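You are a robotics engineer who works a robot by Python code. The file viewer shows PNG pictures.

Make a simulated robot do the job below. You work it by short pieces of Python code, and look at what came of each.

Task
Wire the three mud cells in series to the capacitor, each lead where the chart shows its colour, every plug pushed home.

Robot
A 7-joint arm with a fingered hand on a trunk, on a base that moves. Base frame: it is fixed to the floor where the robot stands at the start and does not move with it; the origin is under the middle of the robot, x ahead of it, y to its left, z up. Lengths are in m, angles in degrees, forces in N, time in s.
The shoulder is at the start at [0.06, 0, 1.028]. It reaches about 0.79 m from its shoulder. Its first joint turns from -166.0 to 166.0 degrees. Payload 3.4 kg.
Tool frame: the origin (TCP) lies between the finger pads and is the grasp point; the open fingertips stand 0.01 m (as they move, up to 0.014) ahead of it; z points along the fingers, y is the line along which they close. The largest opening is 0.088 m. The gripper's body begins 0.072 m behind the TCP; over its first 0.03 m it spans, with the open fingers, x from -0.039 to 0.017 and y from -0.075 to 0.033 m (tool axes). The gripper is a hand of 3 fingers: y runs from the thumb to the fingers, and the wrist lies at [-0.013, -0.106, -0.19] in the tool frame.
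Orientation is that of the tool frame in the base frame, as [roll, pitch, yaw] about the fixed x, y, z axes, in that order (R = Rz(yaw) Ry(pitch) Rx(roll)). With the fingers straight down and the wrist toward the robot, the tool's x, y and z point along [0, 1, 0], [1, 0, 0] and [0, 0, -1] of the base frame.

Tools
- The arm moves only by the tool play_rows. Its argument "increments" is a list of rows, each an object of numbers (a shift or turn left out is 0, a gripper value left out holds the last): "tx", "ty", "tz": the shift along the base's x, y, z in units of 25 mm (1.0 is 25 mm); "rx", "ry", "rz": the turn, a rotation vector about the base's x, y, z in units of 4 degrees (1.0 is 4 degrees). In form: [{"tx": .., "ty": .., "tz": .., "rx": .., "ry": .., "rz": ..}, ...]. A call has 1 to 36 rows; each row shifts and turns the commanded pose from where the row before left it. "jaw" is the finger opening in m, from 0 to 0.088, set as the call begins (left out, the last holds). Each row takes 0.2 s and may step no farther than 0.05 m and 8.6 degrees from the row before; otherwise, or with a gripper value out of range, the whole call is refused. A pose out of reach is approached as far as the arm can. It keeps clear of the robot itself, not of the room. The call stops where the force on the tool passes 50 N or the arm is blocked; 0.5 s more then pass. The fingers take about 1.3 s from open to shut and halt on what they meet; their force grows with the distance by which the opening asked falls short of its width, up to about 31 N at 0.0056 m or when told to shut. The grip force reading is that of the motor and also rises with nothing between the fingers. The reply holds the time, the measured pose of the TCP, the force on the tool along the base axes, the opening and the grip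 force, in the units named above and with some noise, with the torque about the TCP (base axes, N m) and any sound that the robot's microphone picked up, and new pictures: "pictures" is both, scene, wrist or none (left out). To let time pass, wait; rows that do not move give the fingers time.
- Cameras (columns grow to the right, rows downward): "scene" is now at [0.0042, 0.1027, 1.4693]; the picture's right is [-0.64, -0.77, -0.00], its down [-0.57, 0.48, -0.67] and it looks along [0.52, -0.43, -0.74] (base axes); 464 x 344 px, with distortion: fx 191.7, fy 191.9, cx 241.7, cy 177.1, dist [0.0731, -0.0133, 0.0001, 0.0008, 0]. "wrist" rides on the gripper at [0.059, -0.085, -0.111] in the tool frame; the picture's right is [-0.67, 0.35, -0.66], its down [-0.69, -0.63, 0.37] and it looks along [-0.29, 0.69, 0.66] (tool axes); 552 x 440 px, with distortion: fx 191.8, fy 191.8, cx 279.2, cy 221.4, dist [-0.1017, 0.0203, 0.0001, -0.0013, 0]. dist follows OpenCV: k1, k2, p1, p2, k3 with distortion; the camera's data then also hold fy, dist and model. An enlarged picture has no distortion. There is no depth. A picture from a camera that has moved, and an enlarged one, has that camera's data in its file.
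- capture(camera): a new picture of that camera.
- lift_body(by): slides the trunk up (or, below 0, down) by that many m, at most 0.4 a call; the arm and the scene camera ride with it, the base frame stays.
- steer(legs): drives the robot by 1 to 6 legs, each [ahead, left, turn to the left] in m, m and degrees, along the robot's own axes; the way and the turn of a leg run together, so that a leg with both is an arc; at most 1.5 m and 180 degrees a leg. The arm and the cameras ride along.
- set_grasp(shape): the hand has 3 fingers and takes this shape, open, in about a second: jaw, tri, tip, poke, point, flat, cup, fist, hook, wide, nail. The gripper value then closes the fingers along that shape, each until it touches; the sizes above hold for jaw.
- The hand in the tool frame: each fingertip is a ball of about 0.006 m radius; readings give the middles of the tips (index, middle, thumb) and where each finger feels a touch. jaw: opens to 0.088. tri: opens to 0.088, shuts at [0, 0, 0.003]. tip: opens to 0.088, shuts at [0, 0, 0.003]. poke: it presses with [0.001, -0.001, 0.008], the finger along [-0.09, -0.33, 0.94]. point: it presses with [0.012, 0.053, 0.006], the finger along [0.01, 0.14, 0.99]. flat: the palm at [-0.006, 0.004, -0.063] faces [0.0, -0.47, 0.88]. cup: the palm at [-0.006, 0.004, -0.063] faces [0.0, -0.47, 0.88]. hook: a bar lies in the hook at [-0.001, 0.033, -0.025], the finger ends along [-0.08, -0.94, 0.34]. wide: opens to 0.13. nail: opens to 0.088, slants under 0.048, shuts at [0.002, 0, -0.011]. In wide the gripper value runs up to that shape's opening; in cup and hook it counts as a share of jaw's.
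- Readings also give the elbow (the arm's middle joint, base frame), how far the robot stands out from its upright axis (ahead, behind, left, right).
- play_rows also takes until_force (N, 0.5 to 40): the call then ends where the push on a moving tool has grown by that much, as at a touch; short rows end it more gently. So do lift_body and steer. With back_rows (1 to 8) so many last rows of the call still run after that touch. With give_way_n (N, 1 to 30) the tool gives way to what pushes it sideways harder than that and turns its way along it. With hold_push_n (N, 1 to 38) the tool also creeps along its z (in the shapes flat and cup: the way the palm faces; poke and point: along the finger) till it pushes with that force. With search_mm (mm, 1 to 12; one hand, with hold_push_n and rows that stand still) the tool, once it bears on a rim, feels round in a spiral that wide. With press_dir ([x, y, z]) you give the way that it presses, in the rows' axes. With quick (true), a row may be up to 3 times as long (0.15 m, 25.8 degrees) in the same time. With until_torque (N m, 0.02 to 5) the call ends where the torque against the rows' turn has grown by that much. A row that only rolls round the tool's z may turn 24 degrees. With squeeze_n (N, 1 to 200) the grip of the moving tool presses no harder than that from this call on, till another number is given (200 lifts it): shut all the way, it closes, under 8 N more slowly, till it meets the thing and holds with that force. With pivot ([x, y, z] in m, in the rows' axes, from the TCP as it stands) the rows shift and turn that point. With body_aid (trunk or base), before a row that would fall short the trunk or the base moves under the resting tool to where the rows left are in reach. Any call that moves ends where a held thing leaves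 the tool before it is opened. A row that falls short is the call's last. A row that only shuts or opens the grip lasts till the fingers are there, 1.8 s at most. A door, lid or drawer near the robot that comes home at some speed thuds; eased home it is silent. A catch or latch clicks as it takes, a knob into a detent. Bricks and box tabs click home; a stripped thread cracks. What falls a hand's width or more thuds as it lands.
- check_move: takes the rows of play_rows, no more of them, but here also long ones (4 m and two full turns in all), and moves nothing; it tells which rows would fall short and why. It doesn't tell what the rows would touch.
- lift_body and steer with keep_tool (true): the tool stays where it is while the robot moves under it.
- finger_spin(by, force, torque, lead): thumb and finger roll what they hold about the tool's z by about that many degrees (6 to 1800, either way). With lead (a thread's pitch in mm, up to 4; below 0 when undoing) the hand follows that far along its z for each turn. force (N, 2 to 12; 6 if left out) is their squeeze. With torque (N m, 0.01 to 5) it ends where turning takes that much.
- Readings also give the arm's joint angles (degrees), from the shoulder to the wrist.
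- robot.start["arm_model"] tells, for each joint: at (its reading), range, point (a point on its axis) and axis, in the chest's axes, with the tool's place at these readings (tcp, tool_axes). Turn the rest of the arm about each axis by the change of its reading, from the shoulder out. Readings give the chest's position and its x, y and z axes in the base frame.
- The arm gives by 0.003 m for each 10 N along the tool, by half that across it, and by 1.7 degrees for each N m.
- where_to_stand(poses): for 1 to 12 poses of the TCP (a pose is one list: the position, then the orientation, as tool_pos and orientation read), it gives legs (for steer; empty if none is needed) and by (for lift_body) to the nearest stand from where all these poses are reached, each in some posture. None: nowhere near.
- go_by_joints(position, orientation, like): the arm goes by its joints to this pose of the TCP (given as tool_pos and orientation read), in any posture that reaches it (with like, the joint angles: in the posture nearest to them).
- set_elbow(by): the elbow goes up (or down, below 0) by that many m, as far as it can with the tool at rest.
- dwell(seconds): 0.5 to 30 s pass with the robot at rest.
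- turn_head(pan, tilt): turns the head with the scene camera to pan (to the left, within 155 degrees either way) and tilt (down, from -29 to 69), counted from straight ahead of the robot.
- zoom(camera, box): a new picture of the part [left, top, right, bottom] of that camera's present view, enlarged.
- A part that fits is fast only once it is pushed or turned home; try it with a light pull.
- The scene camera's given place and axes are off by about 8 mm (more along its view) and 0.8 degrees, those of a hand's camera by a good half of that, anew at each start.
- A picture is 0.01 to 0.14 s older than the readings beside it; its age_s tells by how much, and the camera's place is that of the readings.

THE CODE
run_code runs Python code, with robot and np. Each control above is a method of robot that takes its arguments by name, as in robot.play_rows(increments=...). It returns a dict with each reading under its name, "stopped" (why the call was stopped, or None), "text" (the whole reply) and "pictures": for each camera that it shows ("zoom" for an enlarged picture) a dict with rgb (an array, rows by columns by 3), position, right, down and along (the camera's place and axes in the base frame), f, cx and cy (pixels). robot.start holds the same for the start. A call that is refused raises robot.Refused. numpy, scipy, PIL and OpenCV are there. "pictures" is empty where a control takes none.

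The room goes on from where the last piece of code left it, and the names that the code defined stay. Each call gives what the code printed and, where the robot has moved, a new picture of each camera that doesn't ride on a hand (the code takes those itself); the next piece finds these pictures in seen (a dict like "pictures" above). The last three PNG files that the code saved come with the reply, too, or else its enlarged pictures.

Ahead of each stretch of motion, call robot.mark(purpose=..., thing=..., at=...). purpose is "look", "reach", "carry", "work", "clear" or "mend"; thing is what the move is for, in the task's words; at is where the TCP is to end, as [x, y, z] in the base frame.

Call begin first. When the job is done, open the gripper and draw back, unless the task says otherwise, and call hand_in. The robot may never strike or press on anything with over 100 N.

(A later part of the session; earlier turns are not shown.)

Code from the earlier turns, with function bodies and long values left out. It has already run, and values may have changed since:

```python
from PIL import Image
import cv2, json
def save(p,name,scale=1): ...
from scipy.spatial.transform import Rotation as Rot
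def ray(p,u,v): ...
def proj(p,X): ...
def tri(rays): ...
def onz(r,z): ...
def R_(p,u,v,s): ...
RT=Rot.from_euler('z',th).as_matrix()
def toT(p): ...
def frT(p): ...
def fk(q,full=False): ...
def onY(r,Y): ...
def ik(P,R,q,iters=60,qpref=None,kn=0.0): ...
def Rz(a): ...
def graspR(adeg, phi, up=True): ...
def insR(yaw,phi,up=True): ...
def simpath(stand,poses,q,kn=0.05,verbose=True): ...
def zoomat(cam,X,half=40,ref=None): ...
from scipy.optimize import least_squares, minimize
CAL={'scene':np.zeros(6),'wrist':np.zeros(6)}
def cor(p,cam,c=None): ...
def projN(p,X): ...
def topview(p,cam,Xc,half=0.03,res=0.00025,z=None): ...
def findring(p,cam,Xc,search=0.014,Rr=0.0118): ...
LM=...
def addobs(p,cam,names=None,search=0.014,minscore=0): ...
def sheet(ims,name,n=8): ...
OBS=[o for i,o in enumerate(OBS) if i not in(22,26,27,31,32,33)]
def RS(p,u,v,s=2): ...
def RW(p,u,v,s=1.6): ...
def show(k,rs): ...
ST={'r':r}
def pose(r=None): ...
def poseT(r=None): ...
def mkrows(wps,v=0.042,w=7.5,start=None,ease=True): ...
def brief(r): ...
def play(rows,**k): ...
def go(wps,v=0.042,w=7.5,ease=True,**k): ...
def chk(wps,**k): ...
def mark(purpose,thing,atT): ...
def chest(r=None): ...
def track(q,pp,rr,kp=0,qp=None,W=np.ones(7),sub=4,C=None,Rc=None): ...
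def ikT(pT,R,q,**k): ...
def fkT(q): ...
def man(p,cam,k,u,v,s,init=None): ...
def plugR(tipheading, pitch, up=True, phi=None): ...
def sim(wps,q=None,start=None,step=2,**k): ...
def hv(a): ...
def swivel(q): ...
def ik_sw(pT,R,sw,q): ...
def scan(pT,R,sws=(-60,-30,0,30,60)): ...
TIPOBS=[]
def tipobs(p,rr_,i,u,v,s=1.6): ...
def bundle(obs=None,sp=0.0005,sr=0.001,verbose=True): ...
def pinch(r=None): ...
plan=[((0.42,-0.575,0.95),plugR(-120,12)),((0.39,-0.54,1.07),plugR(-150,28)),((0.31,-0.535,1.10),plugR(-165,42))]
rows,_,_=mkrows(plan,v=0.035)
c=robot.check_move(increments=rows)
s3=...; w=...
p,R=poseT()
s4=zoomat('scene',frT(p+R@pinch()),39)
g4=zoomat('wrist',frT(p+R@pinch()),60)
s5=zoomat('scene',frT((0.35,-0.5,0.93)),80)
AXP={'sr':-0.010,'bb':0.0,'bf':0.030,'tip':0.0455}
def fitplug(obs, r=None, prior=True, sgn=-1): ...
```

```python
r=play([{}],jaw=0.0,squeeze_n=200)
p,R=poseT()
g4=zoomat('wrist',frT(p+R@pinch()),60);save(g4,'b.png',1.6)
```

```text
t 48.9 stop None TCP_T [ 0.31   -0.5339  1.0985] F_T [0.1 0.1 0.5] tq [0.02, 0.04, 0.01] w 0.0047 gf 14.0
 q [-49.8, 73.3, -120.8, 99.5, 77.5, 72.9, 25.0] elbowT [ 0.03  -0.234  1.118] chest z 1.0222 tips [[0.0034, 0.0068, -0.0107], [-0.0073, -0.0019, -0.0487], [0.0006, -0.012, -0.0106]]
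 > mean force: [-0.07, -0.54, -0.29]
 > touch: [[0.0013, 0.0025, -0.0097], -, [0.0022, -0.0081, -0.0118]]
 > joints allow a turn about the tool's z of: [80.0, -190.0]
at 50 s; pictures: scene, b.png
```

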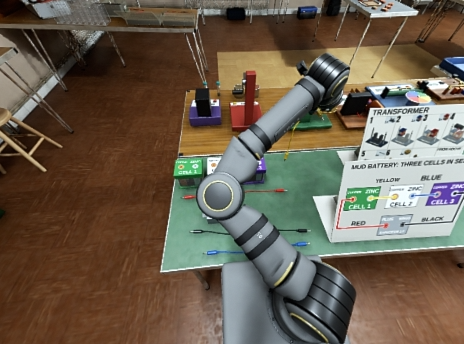

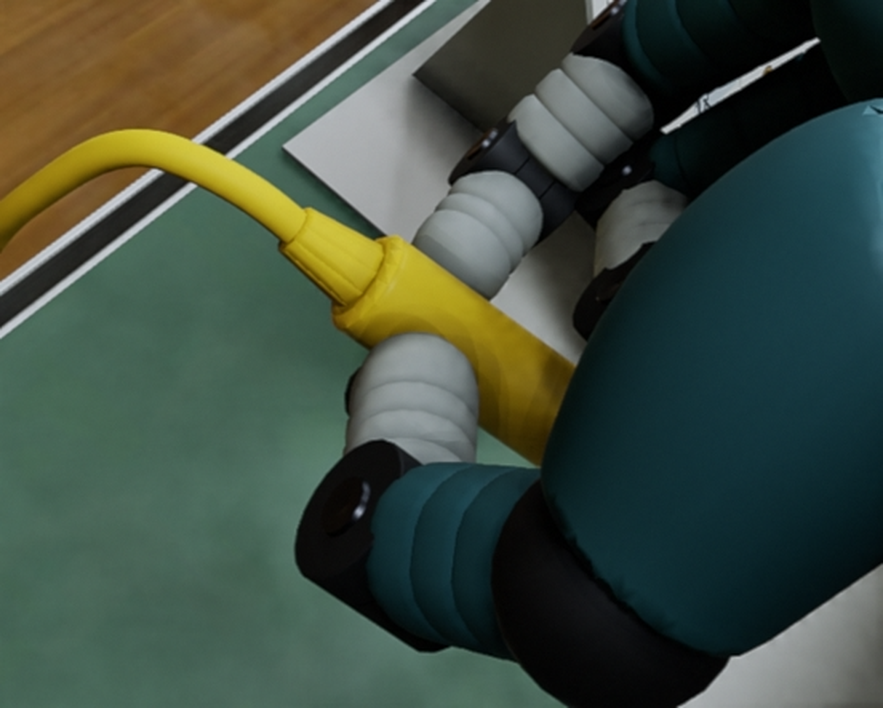

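```python
import copy
c2=toT(LM['c2cu'])
def fake(dx,dy,dz):
    rf=copy.deepcopy({k:v for k,v in ST['r'].items() if k!='pictures'});d=RT@np.array([dx,dy,dz])
    rf['tool_pos']=list(np.array(rf['tool_pos'])+d);rf['chest position']=list(np.array(rf['chest position'])+d);return rf
real=ST['r']
for dz in(-0.05,-0.1):
  for hdg,ph in((5,15),(5,0),(20,5)):
    ST['r']=fake(-0.185,0.11,dz)
    plan=[((0.21,-0.335,0.985),plugR(-170,62)),(c2+[-0.005,-0.005,0.07],insR(hdg,ph))]
    print(dz,hdg,ph);sim(plan,step=4,v=0.03)
ST['r']=real
```

```text
-0.05 5 15
0 [ -51   75 -120  101   79   71   27] tcp [ 0.13 -0.42  1.04] err 0 el [-0.16 -0.12  1.06] wr [ 0.01 -0.34  1.2 ]
4 [ -60   88 -113  104   91   57   48] tcp [ 0.2  -0.35  0.99] err 0 el [-0.18 -0.08  1.  ] wr [ 0.04 -0.27  1.12]
8 [ -62  102 -109   93   92   42   81] tcp [ 0.27 -0.27  0.95] err 0 el [-0.19 -0.08  0.93] wr [ 0.09 -0.18  1.03]
12 [ -52  112 -120   68   77   40  126] tcp [ 0.34 -0.2   0.92] err 0 el [-0.16 -0.11  0.89] wr [ 0.14 -0.11  0.96]
-0.05 5 0
0 [ -48   73 -120   97   78   72   27] tcp [-0.05 -0.32  1.  ] err 0 el [-0.34 -0.02  1.01] wr [-0.17 -0.24  1.16]
4 [ -29   73 -111   65   83   68   47] tcp [ 0.07 -0.33  1.  ] err 0 el [-0.29 -0.09  1.01] wr [-0.06 -0.25  1.15]
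8 [134  57  23 147 139 115 167] tcp [-0.52 -0.55  0.8 ] err 754 el [-0.68 -0.36  1.04] wr [-0.55 -0.34  0.75]
12 [164 -67  46   2  45  65 172] tcp [ 0.13 -0.2   1.21] err 294 el [-0.3  -0.14  1.05] wr [-0.02 -0.05  1.16]
16 [-164  -82 -134   62 -136   83  169] tcp [ 0.11 -0.26  0.72] err 305 el [-0.27 -0.23  0.94] wr [-0.02 -0.11  0.78]
17 [-164  -84 -108    2 -100  -51   77] tcp [ 0.17 -0.25  1.13] err 269 el [-0.26 -0.22  0.94] wr [ 0.03 -0.33  0.98]
-0.05 20 5
0 [ -47   72 -119   96   78   72   26] tcp [-0.23 -0.21  0.95] err 0 el [-0.52  0.08  0.97] wr [-0.35 -0.14  1.11]
4 [ -10   68 -108   42   81   72   50] tcp [-0.1  -0.28  0.97] err 0 el [-0.47 -0.07  0.98] wr [-0.23 -0.2   1.13]
8 [ 131  -51  122   49  164  -41 -108] tcp [-0.06  0.07  1.  ] err 397 el [-0.55  0.07  1.02] wr [-0.25  0.14  1.08]
12 [ 90 -84 -20 147 -25   1 172] tcp [-0.83 -0.25  1.21] err 985 el [-0.72  0.18  0.93] wr [-0.79 -0.08  1.09]
16 [ 164  -84 -147    2 -164 -115  172] tcp [-0.31  0.19  0.8 ] err 768 el [-0.46  0.02  0.87] wr [-0.16  0.09  0.92]
20 [ -26   69   87    2  -12    7 -172] tcp [-0.05  0.26  1.14] err 656 el [-0.5   0.06  0.97] wr [-0.23  0.17  1.08]
23 [ -27   95 -147   59  -72    0  172] tcp [-0.04 -0.04  1.19] err 487 el [-0.47  0.03  0.88] wr [-0.22  0.    1.07]
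-0.1 5 15
0 [ -46   72 -120   95   78   73   26] tcp [-0.42 -0.11  0.86] err 0 el [-0.7   0.19  0.87] wr [-0.54 -0.03  1.02]
4 [   5   61 -104   22   82   77   54] tcp [-0.3 -0.2  0.9] err 8 el [-0.67 -0.02  0.9 ] wr [-0.43 -0.12  1.07]
8 [-164  -66 -147    2 -164  -46  172] tcp [-0.2  -0.01  0.94] err 257 el [-0.65 -0.01  0.85] wr [-0.39 -0.1   1.  ]
12 [-164   46   -7  147   42  115  -53] tcp [-0.99 -0.04  0.76] err 981 el [-1.09  0.1   0.93] wr [-1.05  0.11  0.62]
16 [140  33 -63   2 -20 -67 -48] tcp [-1.05 -0.31  1.37] err 1154 el [-1.03 -0.04  0.98] wr [-1.14 -0.15  1.25]
20 [  66   18 -147    2  -25 -115 -115] tcp [-0.71 -0.24  1.18] err 872 el [-0.89 -0.02  1.03] wr [-0.83 -0.12  1.32]
24 [ 141  104 -147  147 -164    1   57] tcp [-0.93  0.22  1.11] err 1282 el [-1.11 -0.11  0.74] wr [-1.02  0.1   0.96]
28 [ 164  118  -92  147 -110  115  -86] tcp [-1.17  0.21  0.86] err 1547 el [-1.12  0.01  0.65] wr [-0.98  0.26  0.77]
31 [ 59 -84  82   2 164 115  73] tcp [-1.31  0.37  0.77] err 1743 el [-1.    0.28  0.8 ] wr [-1.18  0.53  0.83]
-0.1 5 0
0 [ -46   71 -120   95   78   73   26] tcp [-0.6   0.    0.76] err 0 el [-0.89  0.3   0.77] wr [-0.72  0.08  0.92]
4 [  0  57 -90  38  71  75  46] tcp [-0.52 -0.11  0.79] err 51 el [-0.86  0.11  0.82] wr [-0.64 -0.05  0.96]
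8 [ 164   33  104   65  164 -102 -172] tcp [-1.07 -0.18  0.87] err 705 el [-1.2   0.08  0.9 ] wr [-1.16 -0.18  1.07]
12 [-164  118  147  147  164  115  -48] tcp [-1.42  0.13  0.84] err 1240 el [-1.32  0.2   0.58] wr [-1.22  0.06  0.84]
16 [ 135  -84 -147    2 -164  -72   74] tcp [-0.72  0.7   0.57] err 1216 el [-0.9   0.34  0.67] wr [-0.68  0.55  0.72]
20 [ 164   39 -147  135 -164  -74 -172] tcp [-0.99  0.33  0.65] err 1196 el [-1.22  0.13  0.89] wr [-0.98  0.33  0.87]
24 [ 164   35 -147  124 -164  -80 -172] tcp [-0.99  0.36  0.7 ] err 1285 el [-1.21  0.13  0.9 ] wr [-0.98  0.35  0.92]
28 [ 164   31 -147  128 -164  -54 -172] tcp [-0.92  0.41  0.68] err 1340 el [-1.19  0.14  0.91] wr [-0.96  0.35  0.88]
32 [ 164  101 -147  147 -164  115  130] tcp [-1.35  0.21  0.97] err 1676 el [-1.33  0.09  0.65] wr [-1.17  0.25  0.86]
36 [-164  -84  129  147  164  115 -172] tcp [-0.94 -0.13  0.41] err 1369 el [-0.84  0.05  0.68] wr [-1.1  -0.03  0.53]
38 [ 102   73  147    2  164 -115   61] tcp [-0.99 -0.3   0.92] err 1335 el [-1.11 -0.09  0.78] wr [-1.18 -0.39  0.85]
-0.1 20 5
0 [ -46   71 -120   95   78   73   26] tcp [-0.79  0.11  0.66] err 0 el [-1.07  0.41  0.67] wr [-0.91  0.19  0.82]
4 [  1  57 -90  39  71  74  45] tcp [-0.71 -0.02  0.69] err 60 el [-1.05  0.22  0.71] wr [-0.83  0.05  0.86]
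8 [-164  -84 -147  147 -164   11 -172] tcp [-1.32  0.49  0.26] err 1115 el [-1.01  0.2   0.57] wr [-1.19  0.37  0.38]
12 [ 164   55 -147  147 -164  -42 -172] tcp [-1.09  0.46  0.56] err 961 el [-1.46  0.22  0.75] wr [-1.2   0.41  0.74]
16 [ 164   51 -147  143 -164  -59 -172] tcp [-1.14  0.44  0.55] err 1108 el [-1.45  0.23  0.76] wr [-1.2   0.42  0.76]
20 [ 164   45 -147  130 -164  -87 -172] tcp [-1.2   0.43  0.59] err 1247 el [-1.43  0.23  0.78] wr [-1.2   0.44  0.81]
24 [ 164  118 -139  147  130  115  172] tcp [-1.53  0.52  0.61] err 1653 el [-1.5   0.21  0.47] wr [-1.4   0.38  0.72]
28 [-164  -84  147    2  164 -115  172] tcp [-0.86 -0.    0.49] err 1004 el [-1.02  0.17  0.57] wr [-0.72  0.09  0.62]
32 [-164  118  -89  147 -164 -115 -172] tcp [-1.25  0.28  0.5 ] err 1507 el [-1.47  0.35  0.45] wr [-1.21  0.48  0.56]
36 [ -19  104 -111  147 -164  115   36] tcp [-0.95  0.08  0.7 ] err 1192 el [-1.01  0.31  0.52] wr [-1.16  0.07  0.65]
40 [ 164   26 -147  147 -164  115  124] tcp [-1.08  0.45  0.88] err 1522 el [-1.36  0.25  0.82] wr [-1.14  0.42  0.68]
44 [164 118 147 147 164 -88 101] tcp [-1.17  0.18  0.61] err 1564 el [-1.49  0.17  0.48] wr [-1.33  0.11  0.74]
47 [ 164  118  147  147  164 -103 -172] tcp [-1.23  0.22  0.58] err 1654 el [-1.49  0.17  0.48] wr [-1.33  0.11  0.74]
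at 50 s; pictures: none, as the robot has not moved
```

```python
mark('carry','yellow lead, first plug to cell 2 copper',c2+[0,0,0.02])
r=robot.steer(legs=[[-0.185,0.11,0]]);ST['r']=r;brief(r)
r=robot.lift_body(by=-0.07);ST['r']=r;brief(r)
plan=[((0.21,-0.34,0.975),plugR(-170,62)),(c2+[0.006,-0.005,0.062],insR(5,15))]
rows,_,_=mkrows(plan,v=0.03);c=robot.check_move(increments=rows);print(c['text'])
if c['text'].startswith('every'):r=play(rows)
p,R=poseT()
g4=zoomat('wrist',frT(p+R@pinch()-[0,0,0.015]),70);s4=zoomat('scene',frT(p+R@pinch()-[0,0,0.02]),39);s5=zoomat('scene',frT((0.22,-0.33,0.8)),70)
save(g4,'a.png',1.6);save(s4,'b.png',2);save(s5,'c.png',2)
```

```text
t 52.2 stop None TCP_T [ 0.1312 -0.4226  1.0992] F_T [0.1 0.  0.8] tq [0.03, 0.02, 0.0] w 0.005 gf 14.0
 q [-49.9, 73.4, -120.8, 99.7, 77.6, 72.7, 25.0] elbowT [-0.151 -0.123  1.115] chest z 1.0239 tips [[0.0034, 0.0068, -0.0107], [-0.0073, -0.0019, -0.0487], [0.0022, -0.0116, -0.0114]]
 > touch: [[0.002, 0.0028, -0.0098], -, [0.0021, -0.0088, -0.0107]]
t 54.0 stop None TCP_T [ 0.131  -0.4229  1.0292] F_T [-0.7 -0.5 -0.7] tq [0.0, 0.0, 0.02] w 0.005 gf 13.8
 q [-49.9, 73.4, -121.0, 99.8, 77.6, 72.8, 25.0] elbowT [-0.153 -0.124  1.047] chest z 0.9542 tips [[0.0034, 0.0068, -0.0107], [-0.0073, -0.0019, -0.0487], [0.0022, -0.0116, -0.0114]]
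 > touch: [[0.0029, 0.004, -0.0095], -, [0.0022, -0.0079, -0.0107]]
every row is in reach
fingertips at the last pose, as now bent (base frame): [[0.685, -0.325, 0.922], [0.65, -0.304, 0.922], [0.69, -0.306, 0.921]]
t 57.9 stop None TCP_T [ 0.3488 -0.198   0.9169] F_T [ 0.2 -0.3  0. ] tq [0.0, 0.01, 0.01] w 0.005 gf 14.7
 q [-52.7, 105.8, -114.0, 64.9, 67.7, 37.5, 127.6] elbowT [-0.151 -0.109  0.896] chest z 0.9521 tips [[0.0032, 0.0057, -0.0114], [-0.0073, -0.0019, -0.0487], [0.0022, -0.0116, -0.0114]]
 > touch: [[0.003, 0.0047, -0.0101], -, [0.0027, -0.0077, -0.0116]]
 > joints allow a turn about the tool's z of: [360.0, -40.0]
at 58 s; pictures: scene, a.png, b.png, c.png
```

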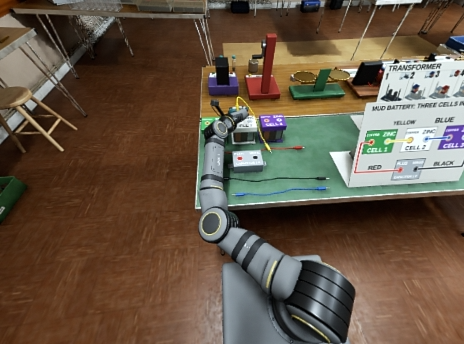

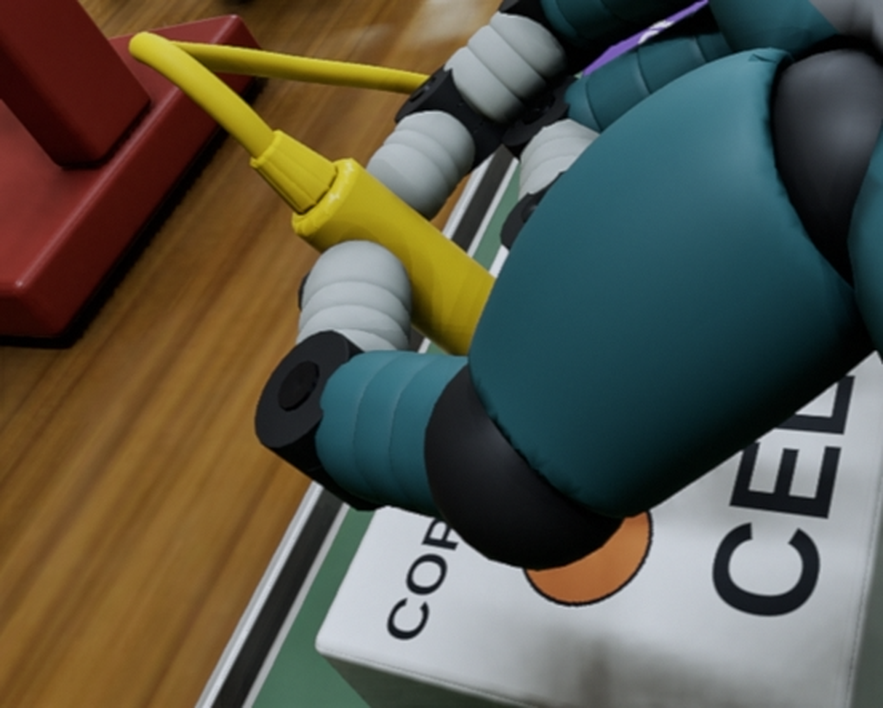

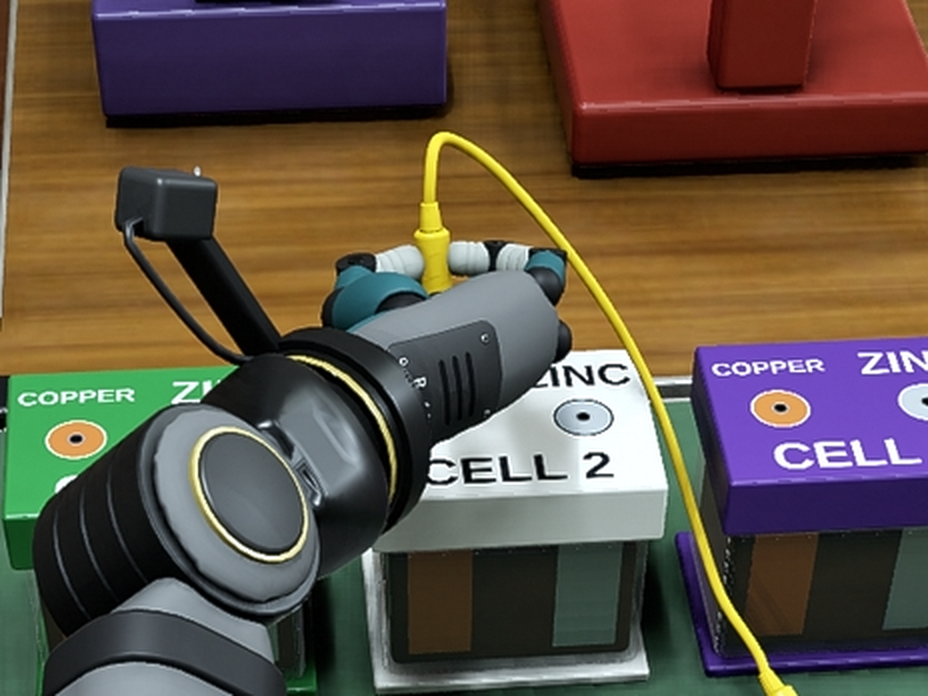

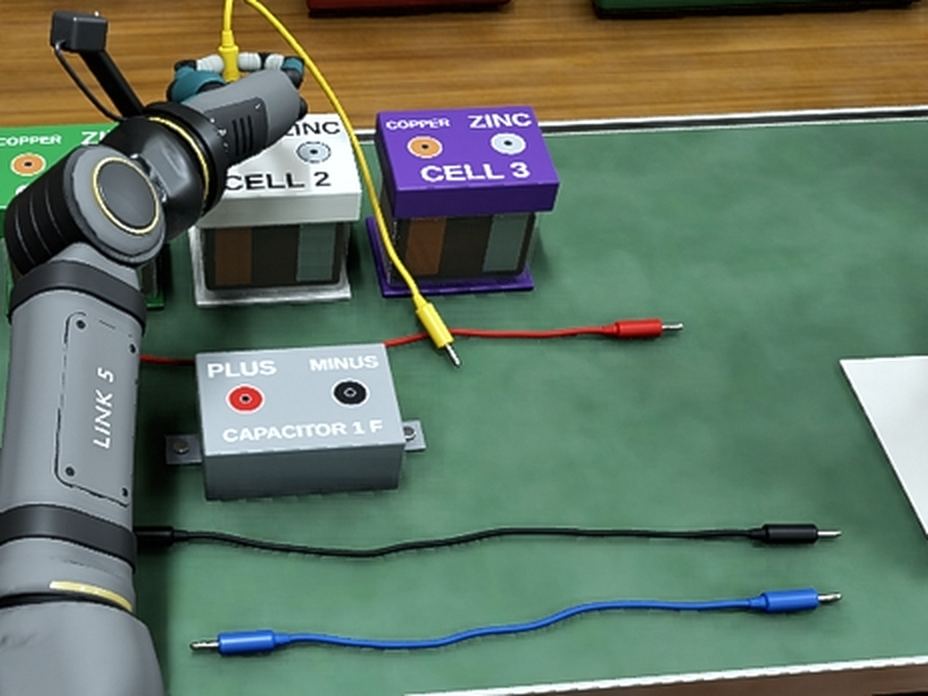

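```python
g5=zoomat('wrist',frT(p+R@pinch()-[0,0,0.015]),70);s6=zoomat('scene',frT(p+R@pinch()-[0,0,0.02]),39)
g6=zoomat('wrist',(LM['c1zn']+LM['c2cu'])/2,130)
save(g5,'a.png',1.6);save(g6,'b.png',1.6)
b_,a_=fitplug([(g4,'wrist','sr',263,148,1.6),(g4,'wrist','bb',323,196,1.6),(s4,'scene','sr',429,205,2),(s4,'scene','bb',432,236,2)])
n0=len(OBS)
ims=addobs(s4,'scene',['c1cu','c2zn','c3cu'],search=0.006)+addobs(s5,'scene',['plus','minus','c3zn'],search=0.006)+addobs(g6,'wrist',['c1zn','c1cu'],search=0.006)
sheet(ims,'c.png')
for pp_,cam,k,uv in OBS[n0:]:print(k,cam,toT(onz(ray(cor(pp_,cam),*uv),LM[k][2]))-toT(LM[k]))
```

```text
back [ 0.0164 -0.0043 -0.0162] axis [-0.9932  0.1065  0.0464] phi 2.7 side 6.1 pinch from back 0.014 off [ 0.0002 -0.0001  0.0042] cost 34.2 | axis_T [-0.2077 -0.1239 -0.9703] tip_T [ 0.3277 -0.2003  0.8929]
c1cu scene [-0.0004 -0.0002  0.    ]
c2zn scene [-0.0007 -0.0001  0.    ]
c3cu scene [-0.0007 -0.0001  0.    ]
plus scene [-0.0002  0.0001  0.    ]
minus scene [-0.0003  0.0002  0.    ]
c3zn scene [-0.0004  0.0002  0.    ]
c1zn wrist [-0.0008 -0.005   0.    ]
at 58 s; pictures: a.png, b.png, c.png
```

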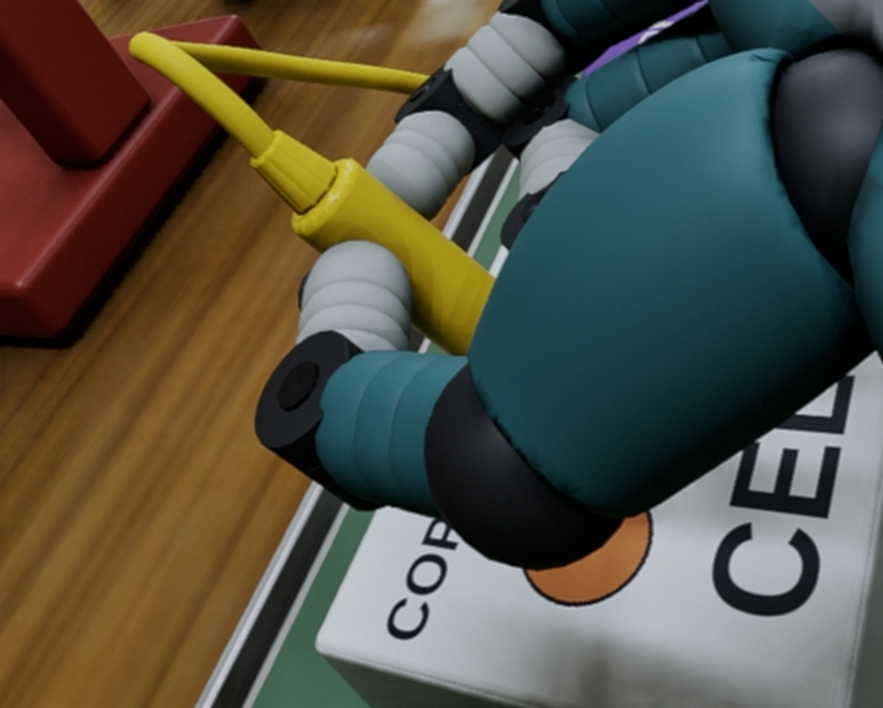

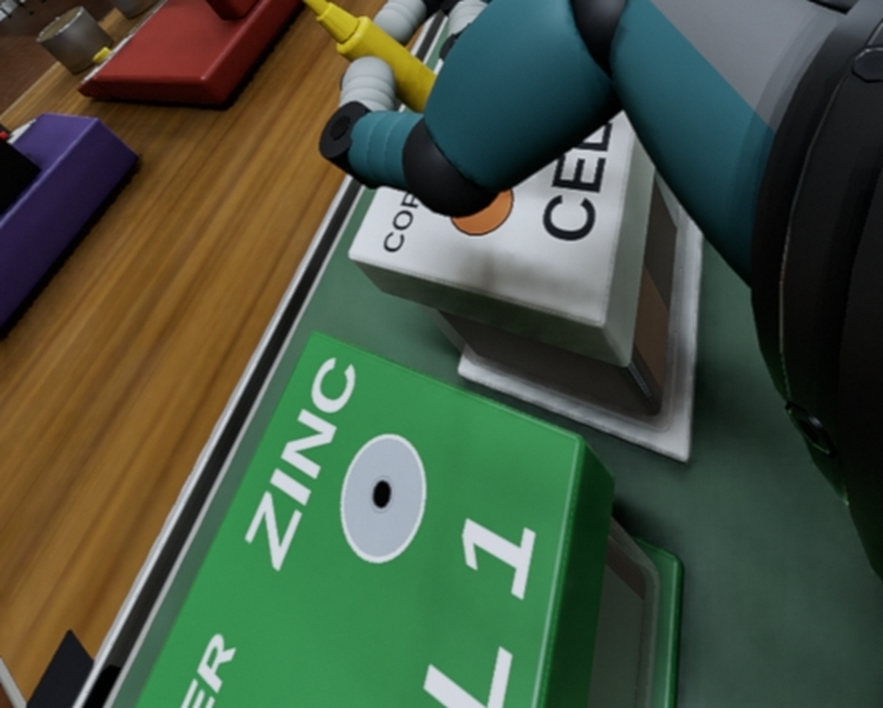

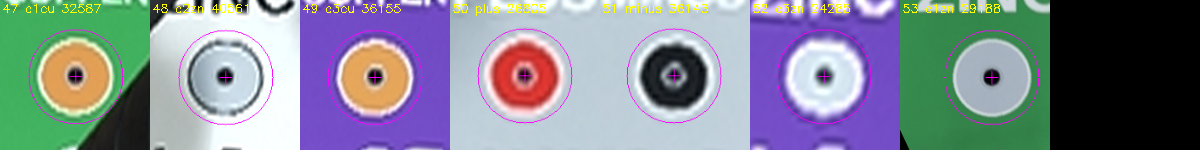

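```python
im,P=topview(g5,'wrist',LM['c2cu'],half=0.03,res=0.0001);im2,_=topview(g6,'wrist',LM['c1zn'],half=0.03,res=0.0001)
Image.fromarray(np.hstack([im,im2])).save('a.png')
def big(p,u,v,s,half,name,k=5):
    u=int(u/s);v=int(v/s);c=p['rgb'][max(v-half,0):v+half,max(u-half,0):u+half];Image.fromarray(c).resize((c.shape[1]*k,c.shape[0]*k),Image.BICUBIC).save(name);print(name,'origin',max(u-half,0),max(v-half,0),'k',k)
big(s4,432,240,2,45,'b.png',9)
big(g5,360,230,1.6,110,'c.png',4)
```

```text
b.png origin 171 75 k 9
c.png origin 115 33 k 4
at 58 s; pictures: a.png, b.png, c.png
```

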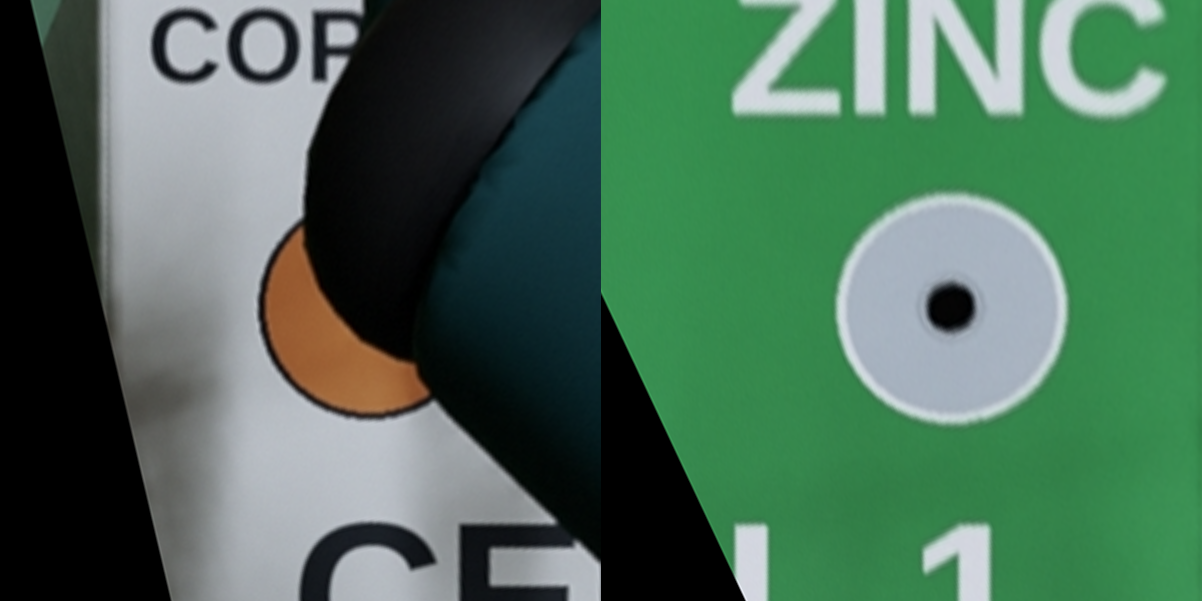

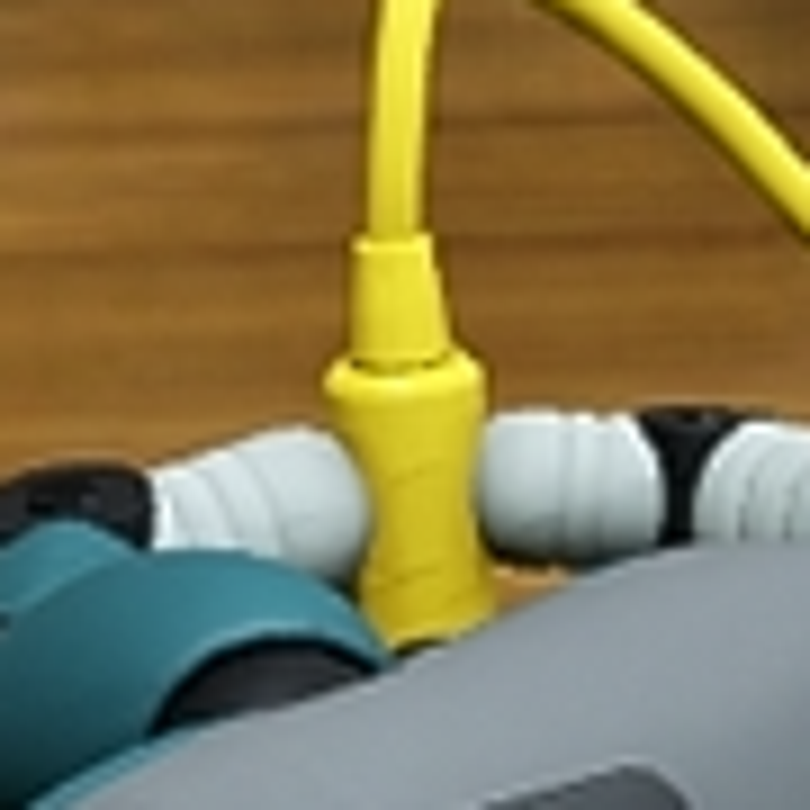

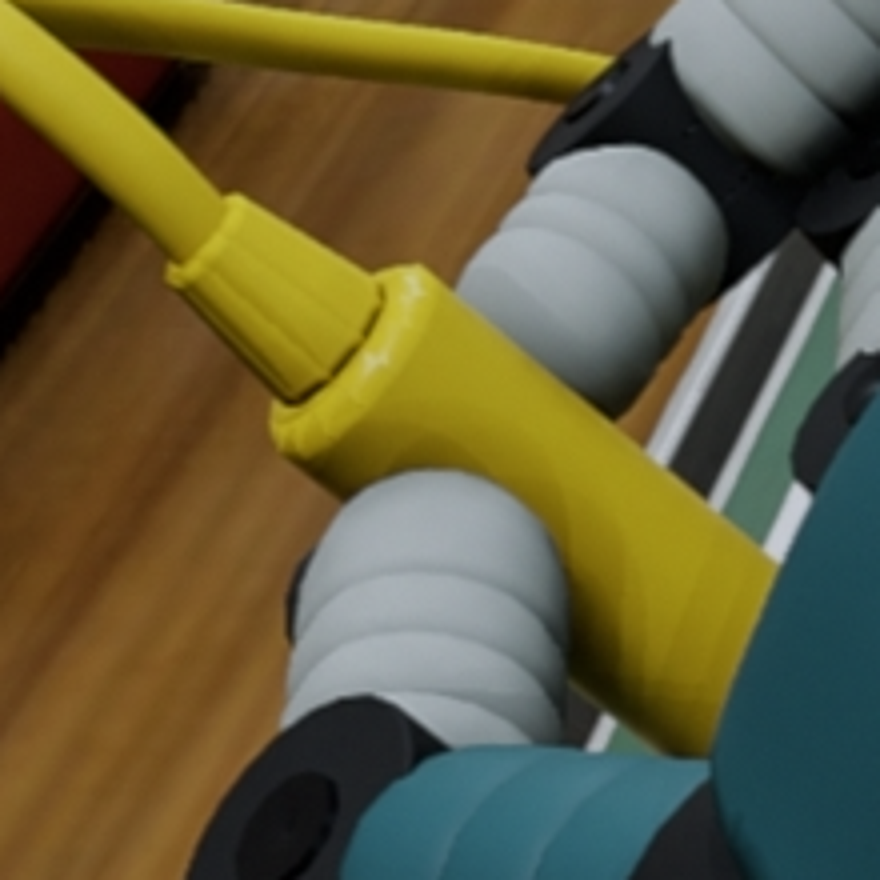

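```python
X=LM['c2cu']-(304-300)*0.0001*RT[:,0]-(374-300)*0.0001*RT[:,1];uv=projN(cor(g5,'wrist'),X);man(g5,'wrist','c2cu',uv[0],uv[1],1)
def cr(o,k,u,v):return (o[0]+(u+.5)/k-.5,o[1]+(v+.5)/k-.5)
oS=(171,75);oW=(115,33)
man(s4,'scene','h_sr',*cr(oS,9,392,240),1,(0.34,-0.195,0.945));man(g5,'wrist','h_sr',*cr(oW,4,202,232),1)
man(s4,'scene','h_bb',*cr(oS,9,404,372),1,(0.34,-0.195,0.935));man(g5,'wrist','h_bb',*cr(oW,4,341,350),1)
bundle()
P,R=pose()
for t in r['fingertips']:print((projN(cor(s4,'scene'),P+R@t)-oS)*9,(projN(cor(g5,'wrist'),P+R@t)-oW)*4)
```

```text
cost 48.5 n 59 worst [59 60 40 38] [-2.5048 -1.721  -1.3219 -1.1749] Dmax [0.0005 0.0007 0.0005 0.0008 0.0006 0.0004]
{'scene': array([-0.0014,  0.0019,  0.0097, -0.0066,  0.0166, -0.0026]), 'wrist': array([ 0.0007, -0.0017, -0.012 , -0.0007, -0.001 , -0.0018])} sd [0.0016 0.0021 0.0018 0.0023 0.0019 0.0018 0.0006 0.0005 0.0018 0.0014
 0.0018 0.0017]
c1cu [ 0.3365 -0.0656  0.8589] [0.0013 0.0014 0.0014]
c1zn [ 0.3361 -0.1215  0.8589] [0.0012 0.0014 0.0014]
c2cu [ 0.336  -0.1954  0.8589] [0.0011 0.0014 0.0014]
c2zn [ 0.3358 -0.2512  0.8588] [0.0011 0.0014 0.0014]
c3cu [ 0.3356 -0.3249  0.8588] [0.001  0.0015 0.0014]
c3zn [ 0.3355 -0.3807  0.8588] [0.0009 0.0015 0.0014]
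plus [ 0.1664 -0.191   0.8089] [0.0011 0.0013 0.0015]
minus [ 0.1662 -0.2547  0.8089] [0.0011 0.0013 0.0015]
yRtip [ 0.399  -0.6665  0.7694] [0.0009 0.0023 0.0022]
rRtip [ 0.248  -0.4973  0.7683] [0.0008 0.0014 0.0014]
yRbb [ 0.4055 -0.622   0.7685] [0.0011 0.0025 0.0027]
yRsr [ 0.4073 -0.6123  0.7679] [0.0012 0.0025 0.0027]
h_sr [ 0.344  -0.1952  0.9427] [0.0011 0.0016 0.0013]
h_bb [ 0.3411 -0.1959  0.9334] [0.0011 0.0016 0.0013]
[514.481  490.0659] [529.8785 382.873 ]
[504.1864 797.7699] [1179.7348  425.6096]
[292.8248 523.5074] [425.1362 643.3077]
at 58 s; pictures: none, as the robot has not moved
```

```python
CAL={k:np.r_[v[:6],0.0] for k,v in CAL.items()}
def cor(p,cam,c=None):
    c=CAL[cam] if c is None else c
    M=np.c_[p['right'],p['down'],p['along']];U,_,Vt=np.linalg.svd(M);M=U@Vt
    q=dict(p);q['position']=np.array(p['position'])+M@c[:3];M2=M@Rot.from_rotvec(c[3:6]).as_matrix()
    q['right'],q['down'],q['along']=M2.T;q['f']=p['f']*(1+c[6])
    if 'fy' in p:q['fy']=p['fy']*(1+c[6])
    return q
CONS=[lambda L:(L['yRbb'][2]-0.7661)/0.0007,lambda L:(L['yRtip'][2]-0.7661)/0.001,lambda L:(L['rRtip'][2]-0.7661)/0.001]
def bundle(obs=None,sp=0.0005,sr=0.001,sf=0.01,verbose=True,nshow=8):
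    obs=obs or OBS
    names=list(LM);keys=[(cam,tuple(np.round(p['position'],4)),tuple(np.round(p['along'],4))) for p,cam,k,uv in obs]
    uk=list(dict.fromkeys(keys));idx=[uk.index(k) for k in keys]
    x0=np.r_[CAL['scene'],CAL['wrist'],np.concatenate([LM[k] for k in names]),np.zeros(6*len(uk))]
    nl=14+3*len(names)
    def res(x,detail=False):
        c={'scene':x[:7],'wrist':x[7:14]};L=dict(zip(names,x[14:nl].reshape(-1,3)));D=x[nl:].reshape(-1,6);out=[];cache={}
        for (p,cam,k,uv),i in zip(obs,idx):
            if i not in cache:cache[i]=cor(p,cam,c[cam]+np.r_[D[i],0])
            q=dict(cache[i]);q.update(f=p['f']*(1+c[cam][6]),cx=p['cx'],cy=p['cy']);out+=list((projN(q,L[k])-uv)/p['f']/(0.0005 if cam=='scene' else 0.001))
        for p,X,uv in TIPOBS:out+=list((projN(cor(p,'wrist',c['wrist']),X)-uv)/p['f']/0.015)
        if detail:return np.array(out).reshape(-1,2),D
        out+=list(x[:3]/[0.005,0.005,0.01])+list(x[3:6]/0.012)+list(x[7:10]/[0.003,0.003,0.006])+list(x[10:13]/0.007)+[x[6]/sf,x[13]/sf]
        out+=list((D/np.r_[[sp]*3,[sr]*3]).ravel())+[f(L) for f in CONS]
        cz=[L[k][2] for k in names[:6]];out+=list((np.array(cz)-np.mean(cz))/0.0002)+[(L['plus'][2]-L['minus'][2])/0.0002]
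        return np.array(out)
    s=least_squares(res,x0,x_scale=0.001)
    CAL['scene']=s.x[:7];CAL['wrist']=s.x[7:14]
    for k,v in zip(names,s.x[14:nl].reshape(-1,3)):LM[k]=v
    sd=np.sqrt(np.diag(np.linalg.inv(s.jac.T@s.jac)))
    rr,D=res(s.x,True)
    if verbose:
        print('cost',round(2*s.cost,1),'n',len(obs),'worst',np.argsort(-np.abs(rr).max(1))[:4],np.sort(-np.abs(rr).max(1))[:4],'Dmax',np.abs(D).max(0));print(CAL,'sd',sd[:14])
        for i,k in enumerate(names[:nshow]):print(k,toT(LM[k]),sd[14+3*i:17+3*i])
bundle(sf=0.0001,nshow=3);bundle(nshow=20)
```

```text
cost 29.3 n 59 worst [59 40 60 46] [-1.4415 -1.1347 -1.1249 -1.0249] Dmax [0.0002 0.0005 0.0005 0.0007 0.0005 0.0003]
{'scene': array([-0.0019,  0.0017,  0.0106, -0.0075,  0.0185, -0.0019,  0.    ]), 'wrist': array([ 0.001 , -0.0001, -0.0098, -0.0015, -0.002 , -0.0007, -0.    ])} sd [0.0015 0.0019 0.0016 0.0022 0.0018 0.0017 0.0001 0.0007 0.0006 0.0013
 0.0013 0.0018 0.0017 0.0001]
c1cu [ 0.3383 -0.0665  0.8561] [0.0012 0.0011 0.001 ]
c1zn [ 0.3378 -0.1225  0.8561] [0.001  0.0011 0.001 ]
c2cu [ 0.3376 -0.1966  0.8562] [0.0009 0.0011 0.001 ]
cost 28.2 n 59 worst [59 40 60 46] [-1.4467 -1.3771 -1.1241 -1.0893] Dmax [0.0003 0.0004 0.0005 0.0006 0.0007 0.0003]
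{'scene': array([-0.0023,  0.0025,  0.0088, -0.0065,  0.0192, -0.0017,  0.0025]), 'wrist': array([ 0.0011, -0.0002, -0.0091, -0.0022, -0.0018, -0.0008, -0.0023])} sd [0.0018 0.0023 0.0035 0.0027 0.0021 0.0017 0.0046 0.0008 0.0007 0.0016
 0.0015 0.0018 0.0017 0.0027]
c1cu [ 0.3384 -0.0667  0.856 ] [0.0012 0.0011 0.0011]
c1zn [ 0.3379 -0.1227  0.856 ] [0.0011 0.0011 0.0011]
c2cu [ 0.3377 -0.1968  0.856 ] [0.0009 0.0011 0.001 ]
c2zn [ 0.3375 -0.2528  0.856 ] [0.0009 0.0011 0.0011]
c3cu [ 0.3372 -0.3267  0.856 ] [0.0009 0.0011 0.001 ]
c3zn [ 0.337  -0.3826  0.856 ] [0.0008 0.0011 0.001 ]
plus [ 0.1676 -0.1921  0.8062] [0.001  0.001  0.0012]
minus [ 0.1674 -0.256   0.8062] [0.001  0.001  0.0012]
yRtip [ 0.4001 -0.6696  0.7665] [0.0008 0.0012 0.0009]
rRtip [ 0.2486 -0.4994  0.7658] [0.0008 0.0011 0.0008]
yRbb [ 0.4064 -0.6247  0.7662] [0.0007 0.001  0.0007]
yRsr [ 0.408  -0.6149  0.7658] [0.0009 0.0015 0.0016]
h_sr [ 0.3455 -0.1966  0.9402] [0.0011 0.0013 0.0011]
h_bb [ 0.3427 -0.1972  0.9309] [0.0011 0.0013 0.0011]
at 58 s; pictures: none, as the robot has not moved
```

```python
bundle(sf=0.0001,verbose=False)
RP=0.006
def fitplug(obs,r=None,prior=True,sgn=-1):
    # obs: (picture,cam,kind,u,v,scale); kind: a point on the axis, 'ax' (on the axis line) or 'edge' (on the body's outline)
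    r=r or ST['r'];P,R=pose(r);pm=pinch(r);cs=[(cor(p,c),c,k,np.array([(u+.5)/s-.5,(v+.5)/s-.5])) for p,c,k,u,v,s in obs]
    def unpack(x):
        a=np.array([sgn*np.cos(x[3])*np.cos(x[4]),np.sin(x[4]),np.sin(x[3])*np.cos(x[4])]);return x[:3],a
    def f(x):
        b,a=unpack(x);o=[]
        for q,c,k,uv in cs:
            sg=0.0002 if c=='wrist' else 0.0005;sh=np.zeros(3) if c=='wrist' else x[5:8]
            if k in AXP:
                X=P+R@(b+a*AXP[k])+sh;dist=np.linalg.norm(X-q['position']);o+=list((projN(q,X)-uv)/q['f']*dist/(1.5*sg))
            else:
                oo,d=ray(q,*uv);n=np.cross(d,R@a);n/=np.linalg.norm(n);dd=(P+R@b+sh-oo)@n
                o+=[(abs(dd)-RP)/sg if k=='edge' else dd/sg]
        o+=list(x[5:8]/0.001)
        if prior:
            d=pm-b;d=d-a*(d@a);o+=[d[1]/0.0008,d[0]/0.002,d[2]/0.002,x[4]/0.15]
        return o
    s=least_squares(f,np.r_[pm-sgn*np.array([0.01,0,0]),0.1,0,0,0,0],x_scale=[.001,.001,.001,.1,.1,.001,.001,.001]);b,a=unpack(s.x)
    print('back',b,'axis',a,'phi',round(np.degrees(s.x[3]),1),'side',round(np.degrees(s.x[4]),1),'pinch from back',round((pm-b)@a,4),'off',(pm-b)-a*((pm-b)@a),'cost',round(2*s.cost,1),'| axis_T',RT.T@R@a,'tip_T',toT(P+R@(b+a*AXP['tip'])))
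    return b,a
ob=[(g5,'wrist','sr',*cr(oW,4,202,232),1),(g5,'wrist','bb',*cr(oW,4,341,350),1)]+[(g5,'wrist','edge',*cr(oW,4,*uv),1) for uv in[(445,287),(778,565),(620,425),(310,476),(680,750),(580,690)]]
ob+=[(s4,'scene','sr',*cr(oS,9,392,240),1),(s4,'scene','bb',*cr(oS,9,404,372),1),(s4,'scene','ax',*cr(oS,9,428,595),1)]
b_,a_=fitplug(ob);print(toT(LM['c2cu']),pinch())
```

```text
back [ 0.0126 -0.0022 -0.0107] axis [-0.9961  0.0824 -0.0317] phi -1.8 side 4.7 pinch from back 0.0098 off [-0.0001 -0.0015 -0.0004] cost 21.5 | axis_T [-0.2856 -0.1062 -0.9525] tip_T [ 0.3286 -0.2012  0.8885]
[ 0.3376 -0.1966  0.8562] [ 0.0027 -0.0029 -0.0114]
at 58 s; pictures: none, as the robot has not moved
```

```python
def alignR(R,a):
    v=R@a;ax=np.cross(v,[0,0,-1.]);return Rot.from_rotvec(ax/np.linalg.norm(ax)*np.arccos(-v[2])).as_matrix()@R
def tipT(b,a):return b+a*AXP['tip']
def over(sock,h,R,b,a):return toT(LM[sock])+[0,0,h]-R@tipT(b,a)
p,R=poseT();Ri=alignR(R,a_)
plan=[(over('c2cu',0.006,Ri,b_,a_),Ri)]
rows,_,_=mkrows(plan,v=0.012,w=4);c=robot.check_move(increments=rows);print(c['text']);sim(plan,step=9)
if c['text'].startswith('every'):r=play(rows)
def looks(h=0.015):
    global g5,s4,oS,oW
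    p,R=poseT();X=frT(p+R@pinch()-[0,0,h])
    g5=zoomat('wrist',X,60);s4=zoomat('scene',X,39)
    save(g5,'a.png',2)
    u,v=projN(cor(s4,'scene'),X);big(s4,u,v,1,65,'b.png',7);oS=(int(u)-65,int(v)-65)
looks();s5=zoomat('scene',frT((0.22,-0.33,0.8)),60);save(s5,'c.png',2)
```

```text
every row is in reach
fingertips at the last pose, as now bent (base frame): [[0.684, -0.323, 0.897], [0.651, -0.303, 0.886], [0.689, -0.305, 0.897]]
0 [ -53  108 -114   66   68   36  131] tcp [ 0.35 -0.2   0.91] err 0 el [-0.15 -0.11  0.89] wr [ 0.15 -0.11  0.94]
3 [ -51  118 -122   65   63   33  159] tcp [ 0.35 -0.2   0.91] err 10 el [-0.16 -0.12  0.85] wr [ 0.15 -0.11  0.89]
t 59.8 stop None TCP_T [ 0.3488 -0.1966  0.8944] F_T [ 0.5  0.6 -0.4] tq [0.04, 0.0, -0.01] w 0.005 gf 14.0
 q [-52.9, 115.8, -115.0, 65.0, 53.6, 29.5, 163.5] elbowT [-0.162 -0.117  0.85 ] chest z 0.9526 tips [[0.0031, 0.0072, -0.0112], [-0.0073, -0.0019, -0.0487], [0.0012, -0.0104, -0.0113]]
 > touch: [[0.0033, 0.0042, -0.0114], -, [0.0007, -0.0079, -0.0116]]
 > joints allow a turn about the tool's z of: [350.0, -10.0]
b.png origin 149 90 k 7
at 60 s; pictures: scene, a.png, b.png, c.png
```

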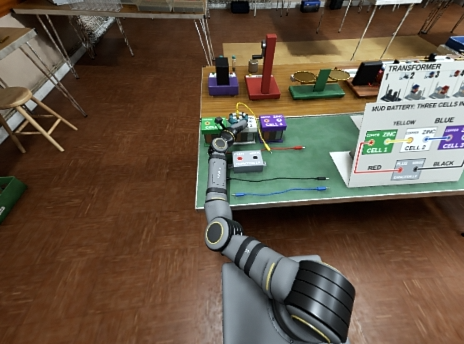

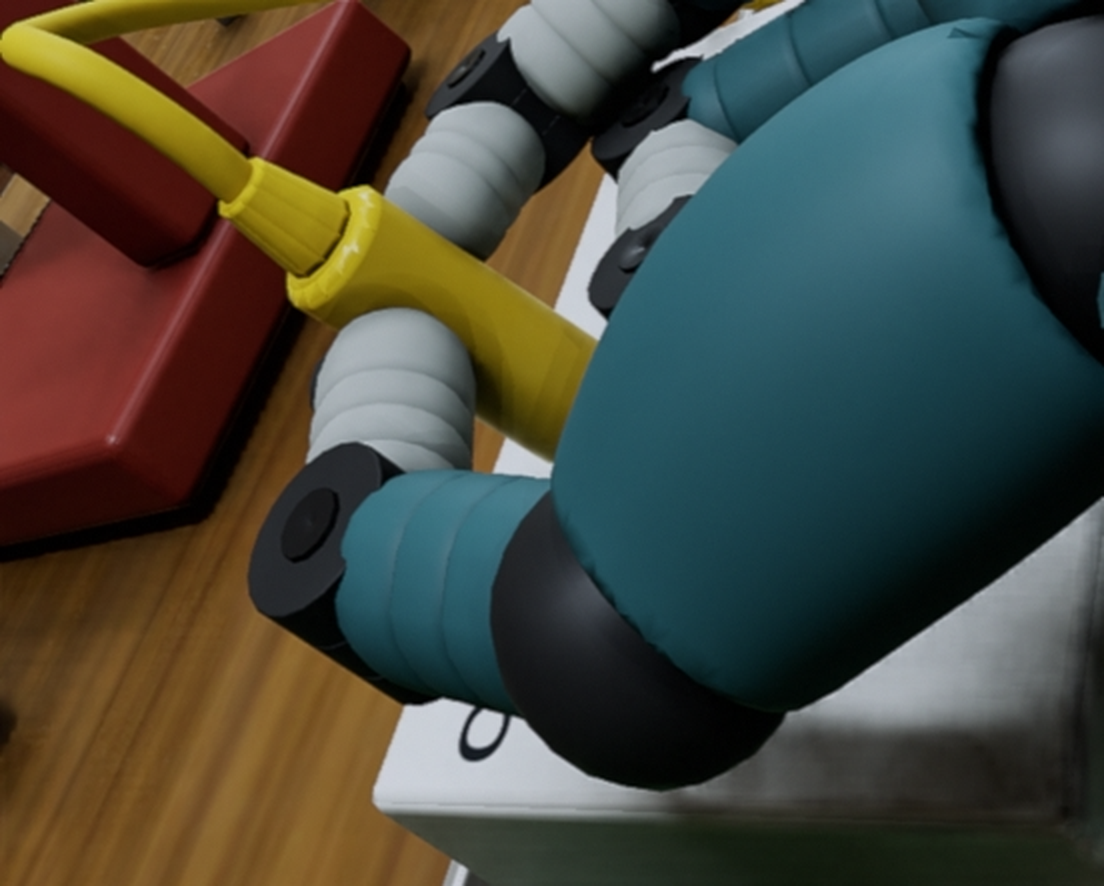

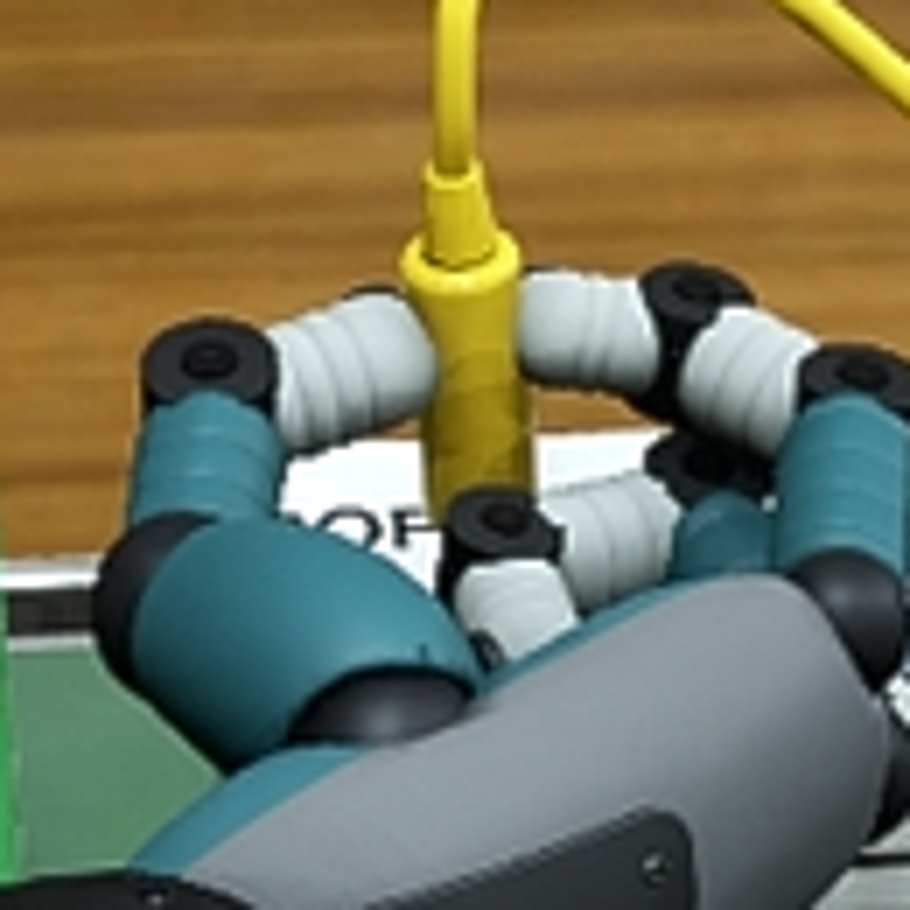

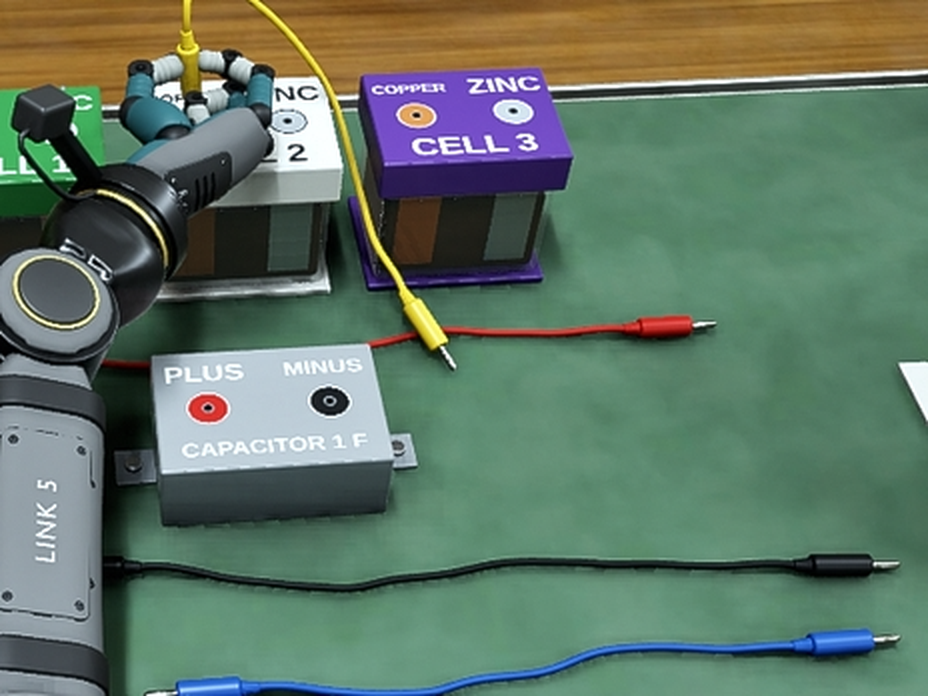

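```python
ob=[(g5,'wrist','sr',237,185,2),(g5,'wrist','bb',328,244,2)]+[(g5,'wrist','edge',*uv,2) for uv in[(400,207),(500,274),(590,337),(480,418),(550,461),(305,313)]]
ob+=[(s4,'scene','sr',*cr(oS,7,454,176),1),(s4,'scene','bb',*cr(oS,7,461,260),1),(s4,'scene','ax',*cr(oS,7,479,480),1)]
b_,a_=fitplug(ob)
def overlay(p,cam,b,a,name,s=2,r=None,sock=None,crop=None):
    P,R=pose(r);q=cor(p,cam);im=np.array(Image.fromarray(p['rgb']).resize((p['rgb'].shape[1]*s,p['rgb'].shape[0]*s),Image.BICUBIC));aw=R@a;u=np.cross(aw,[1,0,0]);u/=np.linalg.norm(u);v=np.cross(aw,u);t=np.linspace(0,6.3,40)[:,None]
    def poly(X,c):cv2.polylines(im,[np.round((projN(q,X)+.5)*s-.5).astype(np.int32)],False,c,1,cv2.LINE_AA)
    for d,rad in((-0.01,0.003),(0,0.006),(0.03,0.006),(0.03,0.002),(0.044,0.002)):poly(P+R@(b+a*d)+rad*(np.cos(t)*u+np.sin(t)*v),(255,0,255))
    poly(np.array([P+R@b,P+R@tipT(b,a)]),(255,0,255))
    if sock:
        for rad in(0.0025,0.0112):poly(LM[sock]+rad*np.c_[np.cos(t),np.sin(t),0*t],(0,255,0))
    Image.fromarray(im).save(name)
overlay(g5,'wrist',b_,a_,'a.png',sock='c2cu')
```

```text
back [ 0.0117 -0.0023 -0.0108] axis [-0.9833  0.1629 -0.0805] phi -4.7 side 9.4 pinch from back 0.0095 off [-0.0002 -0.0008  0.0003] cost 9.0 | axis_T [-0.0372 -0.0861 -0.9956] tip_T [ 0.3358 -0.2002  0.8605]
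at 60 s; pictures: a.png
```

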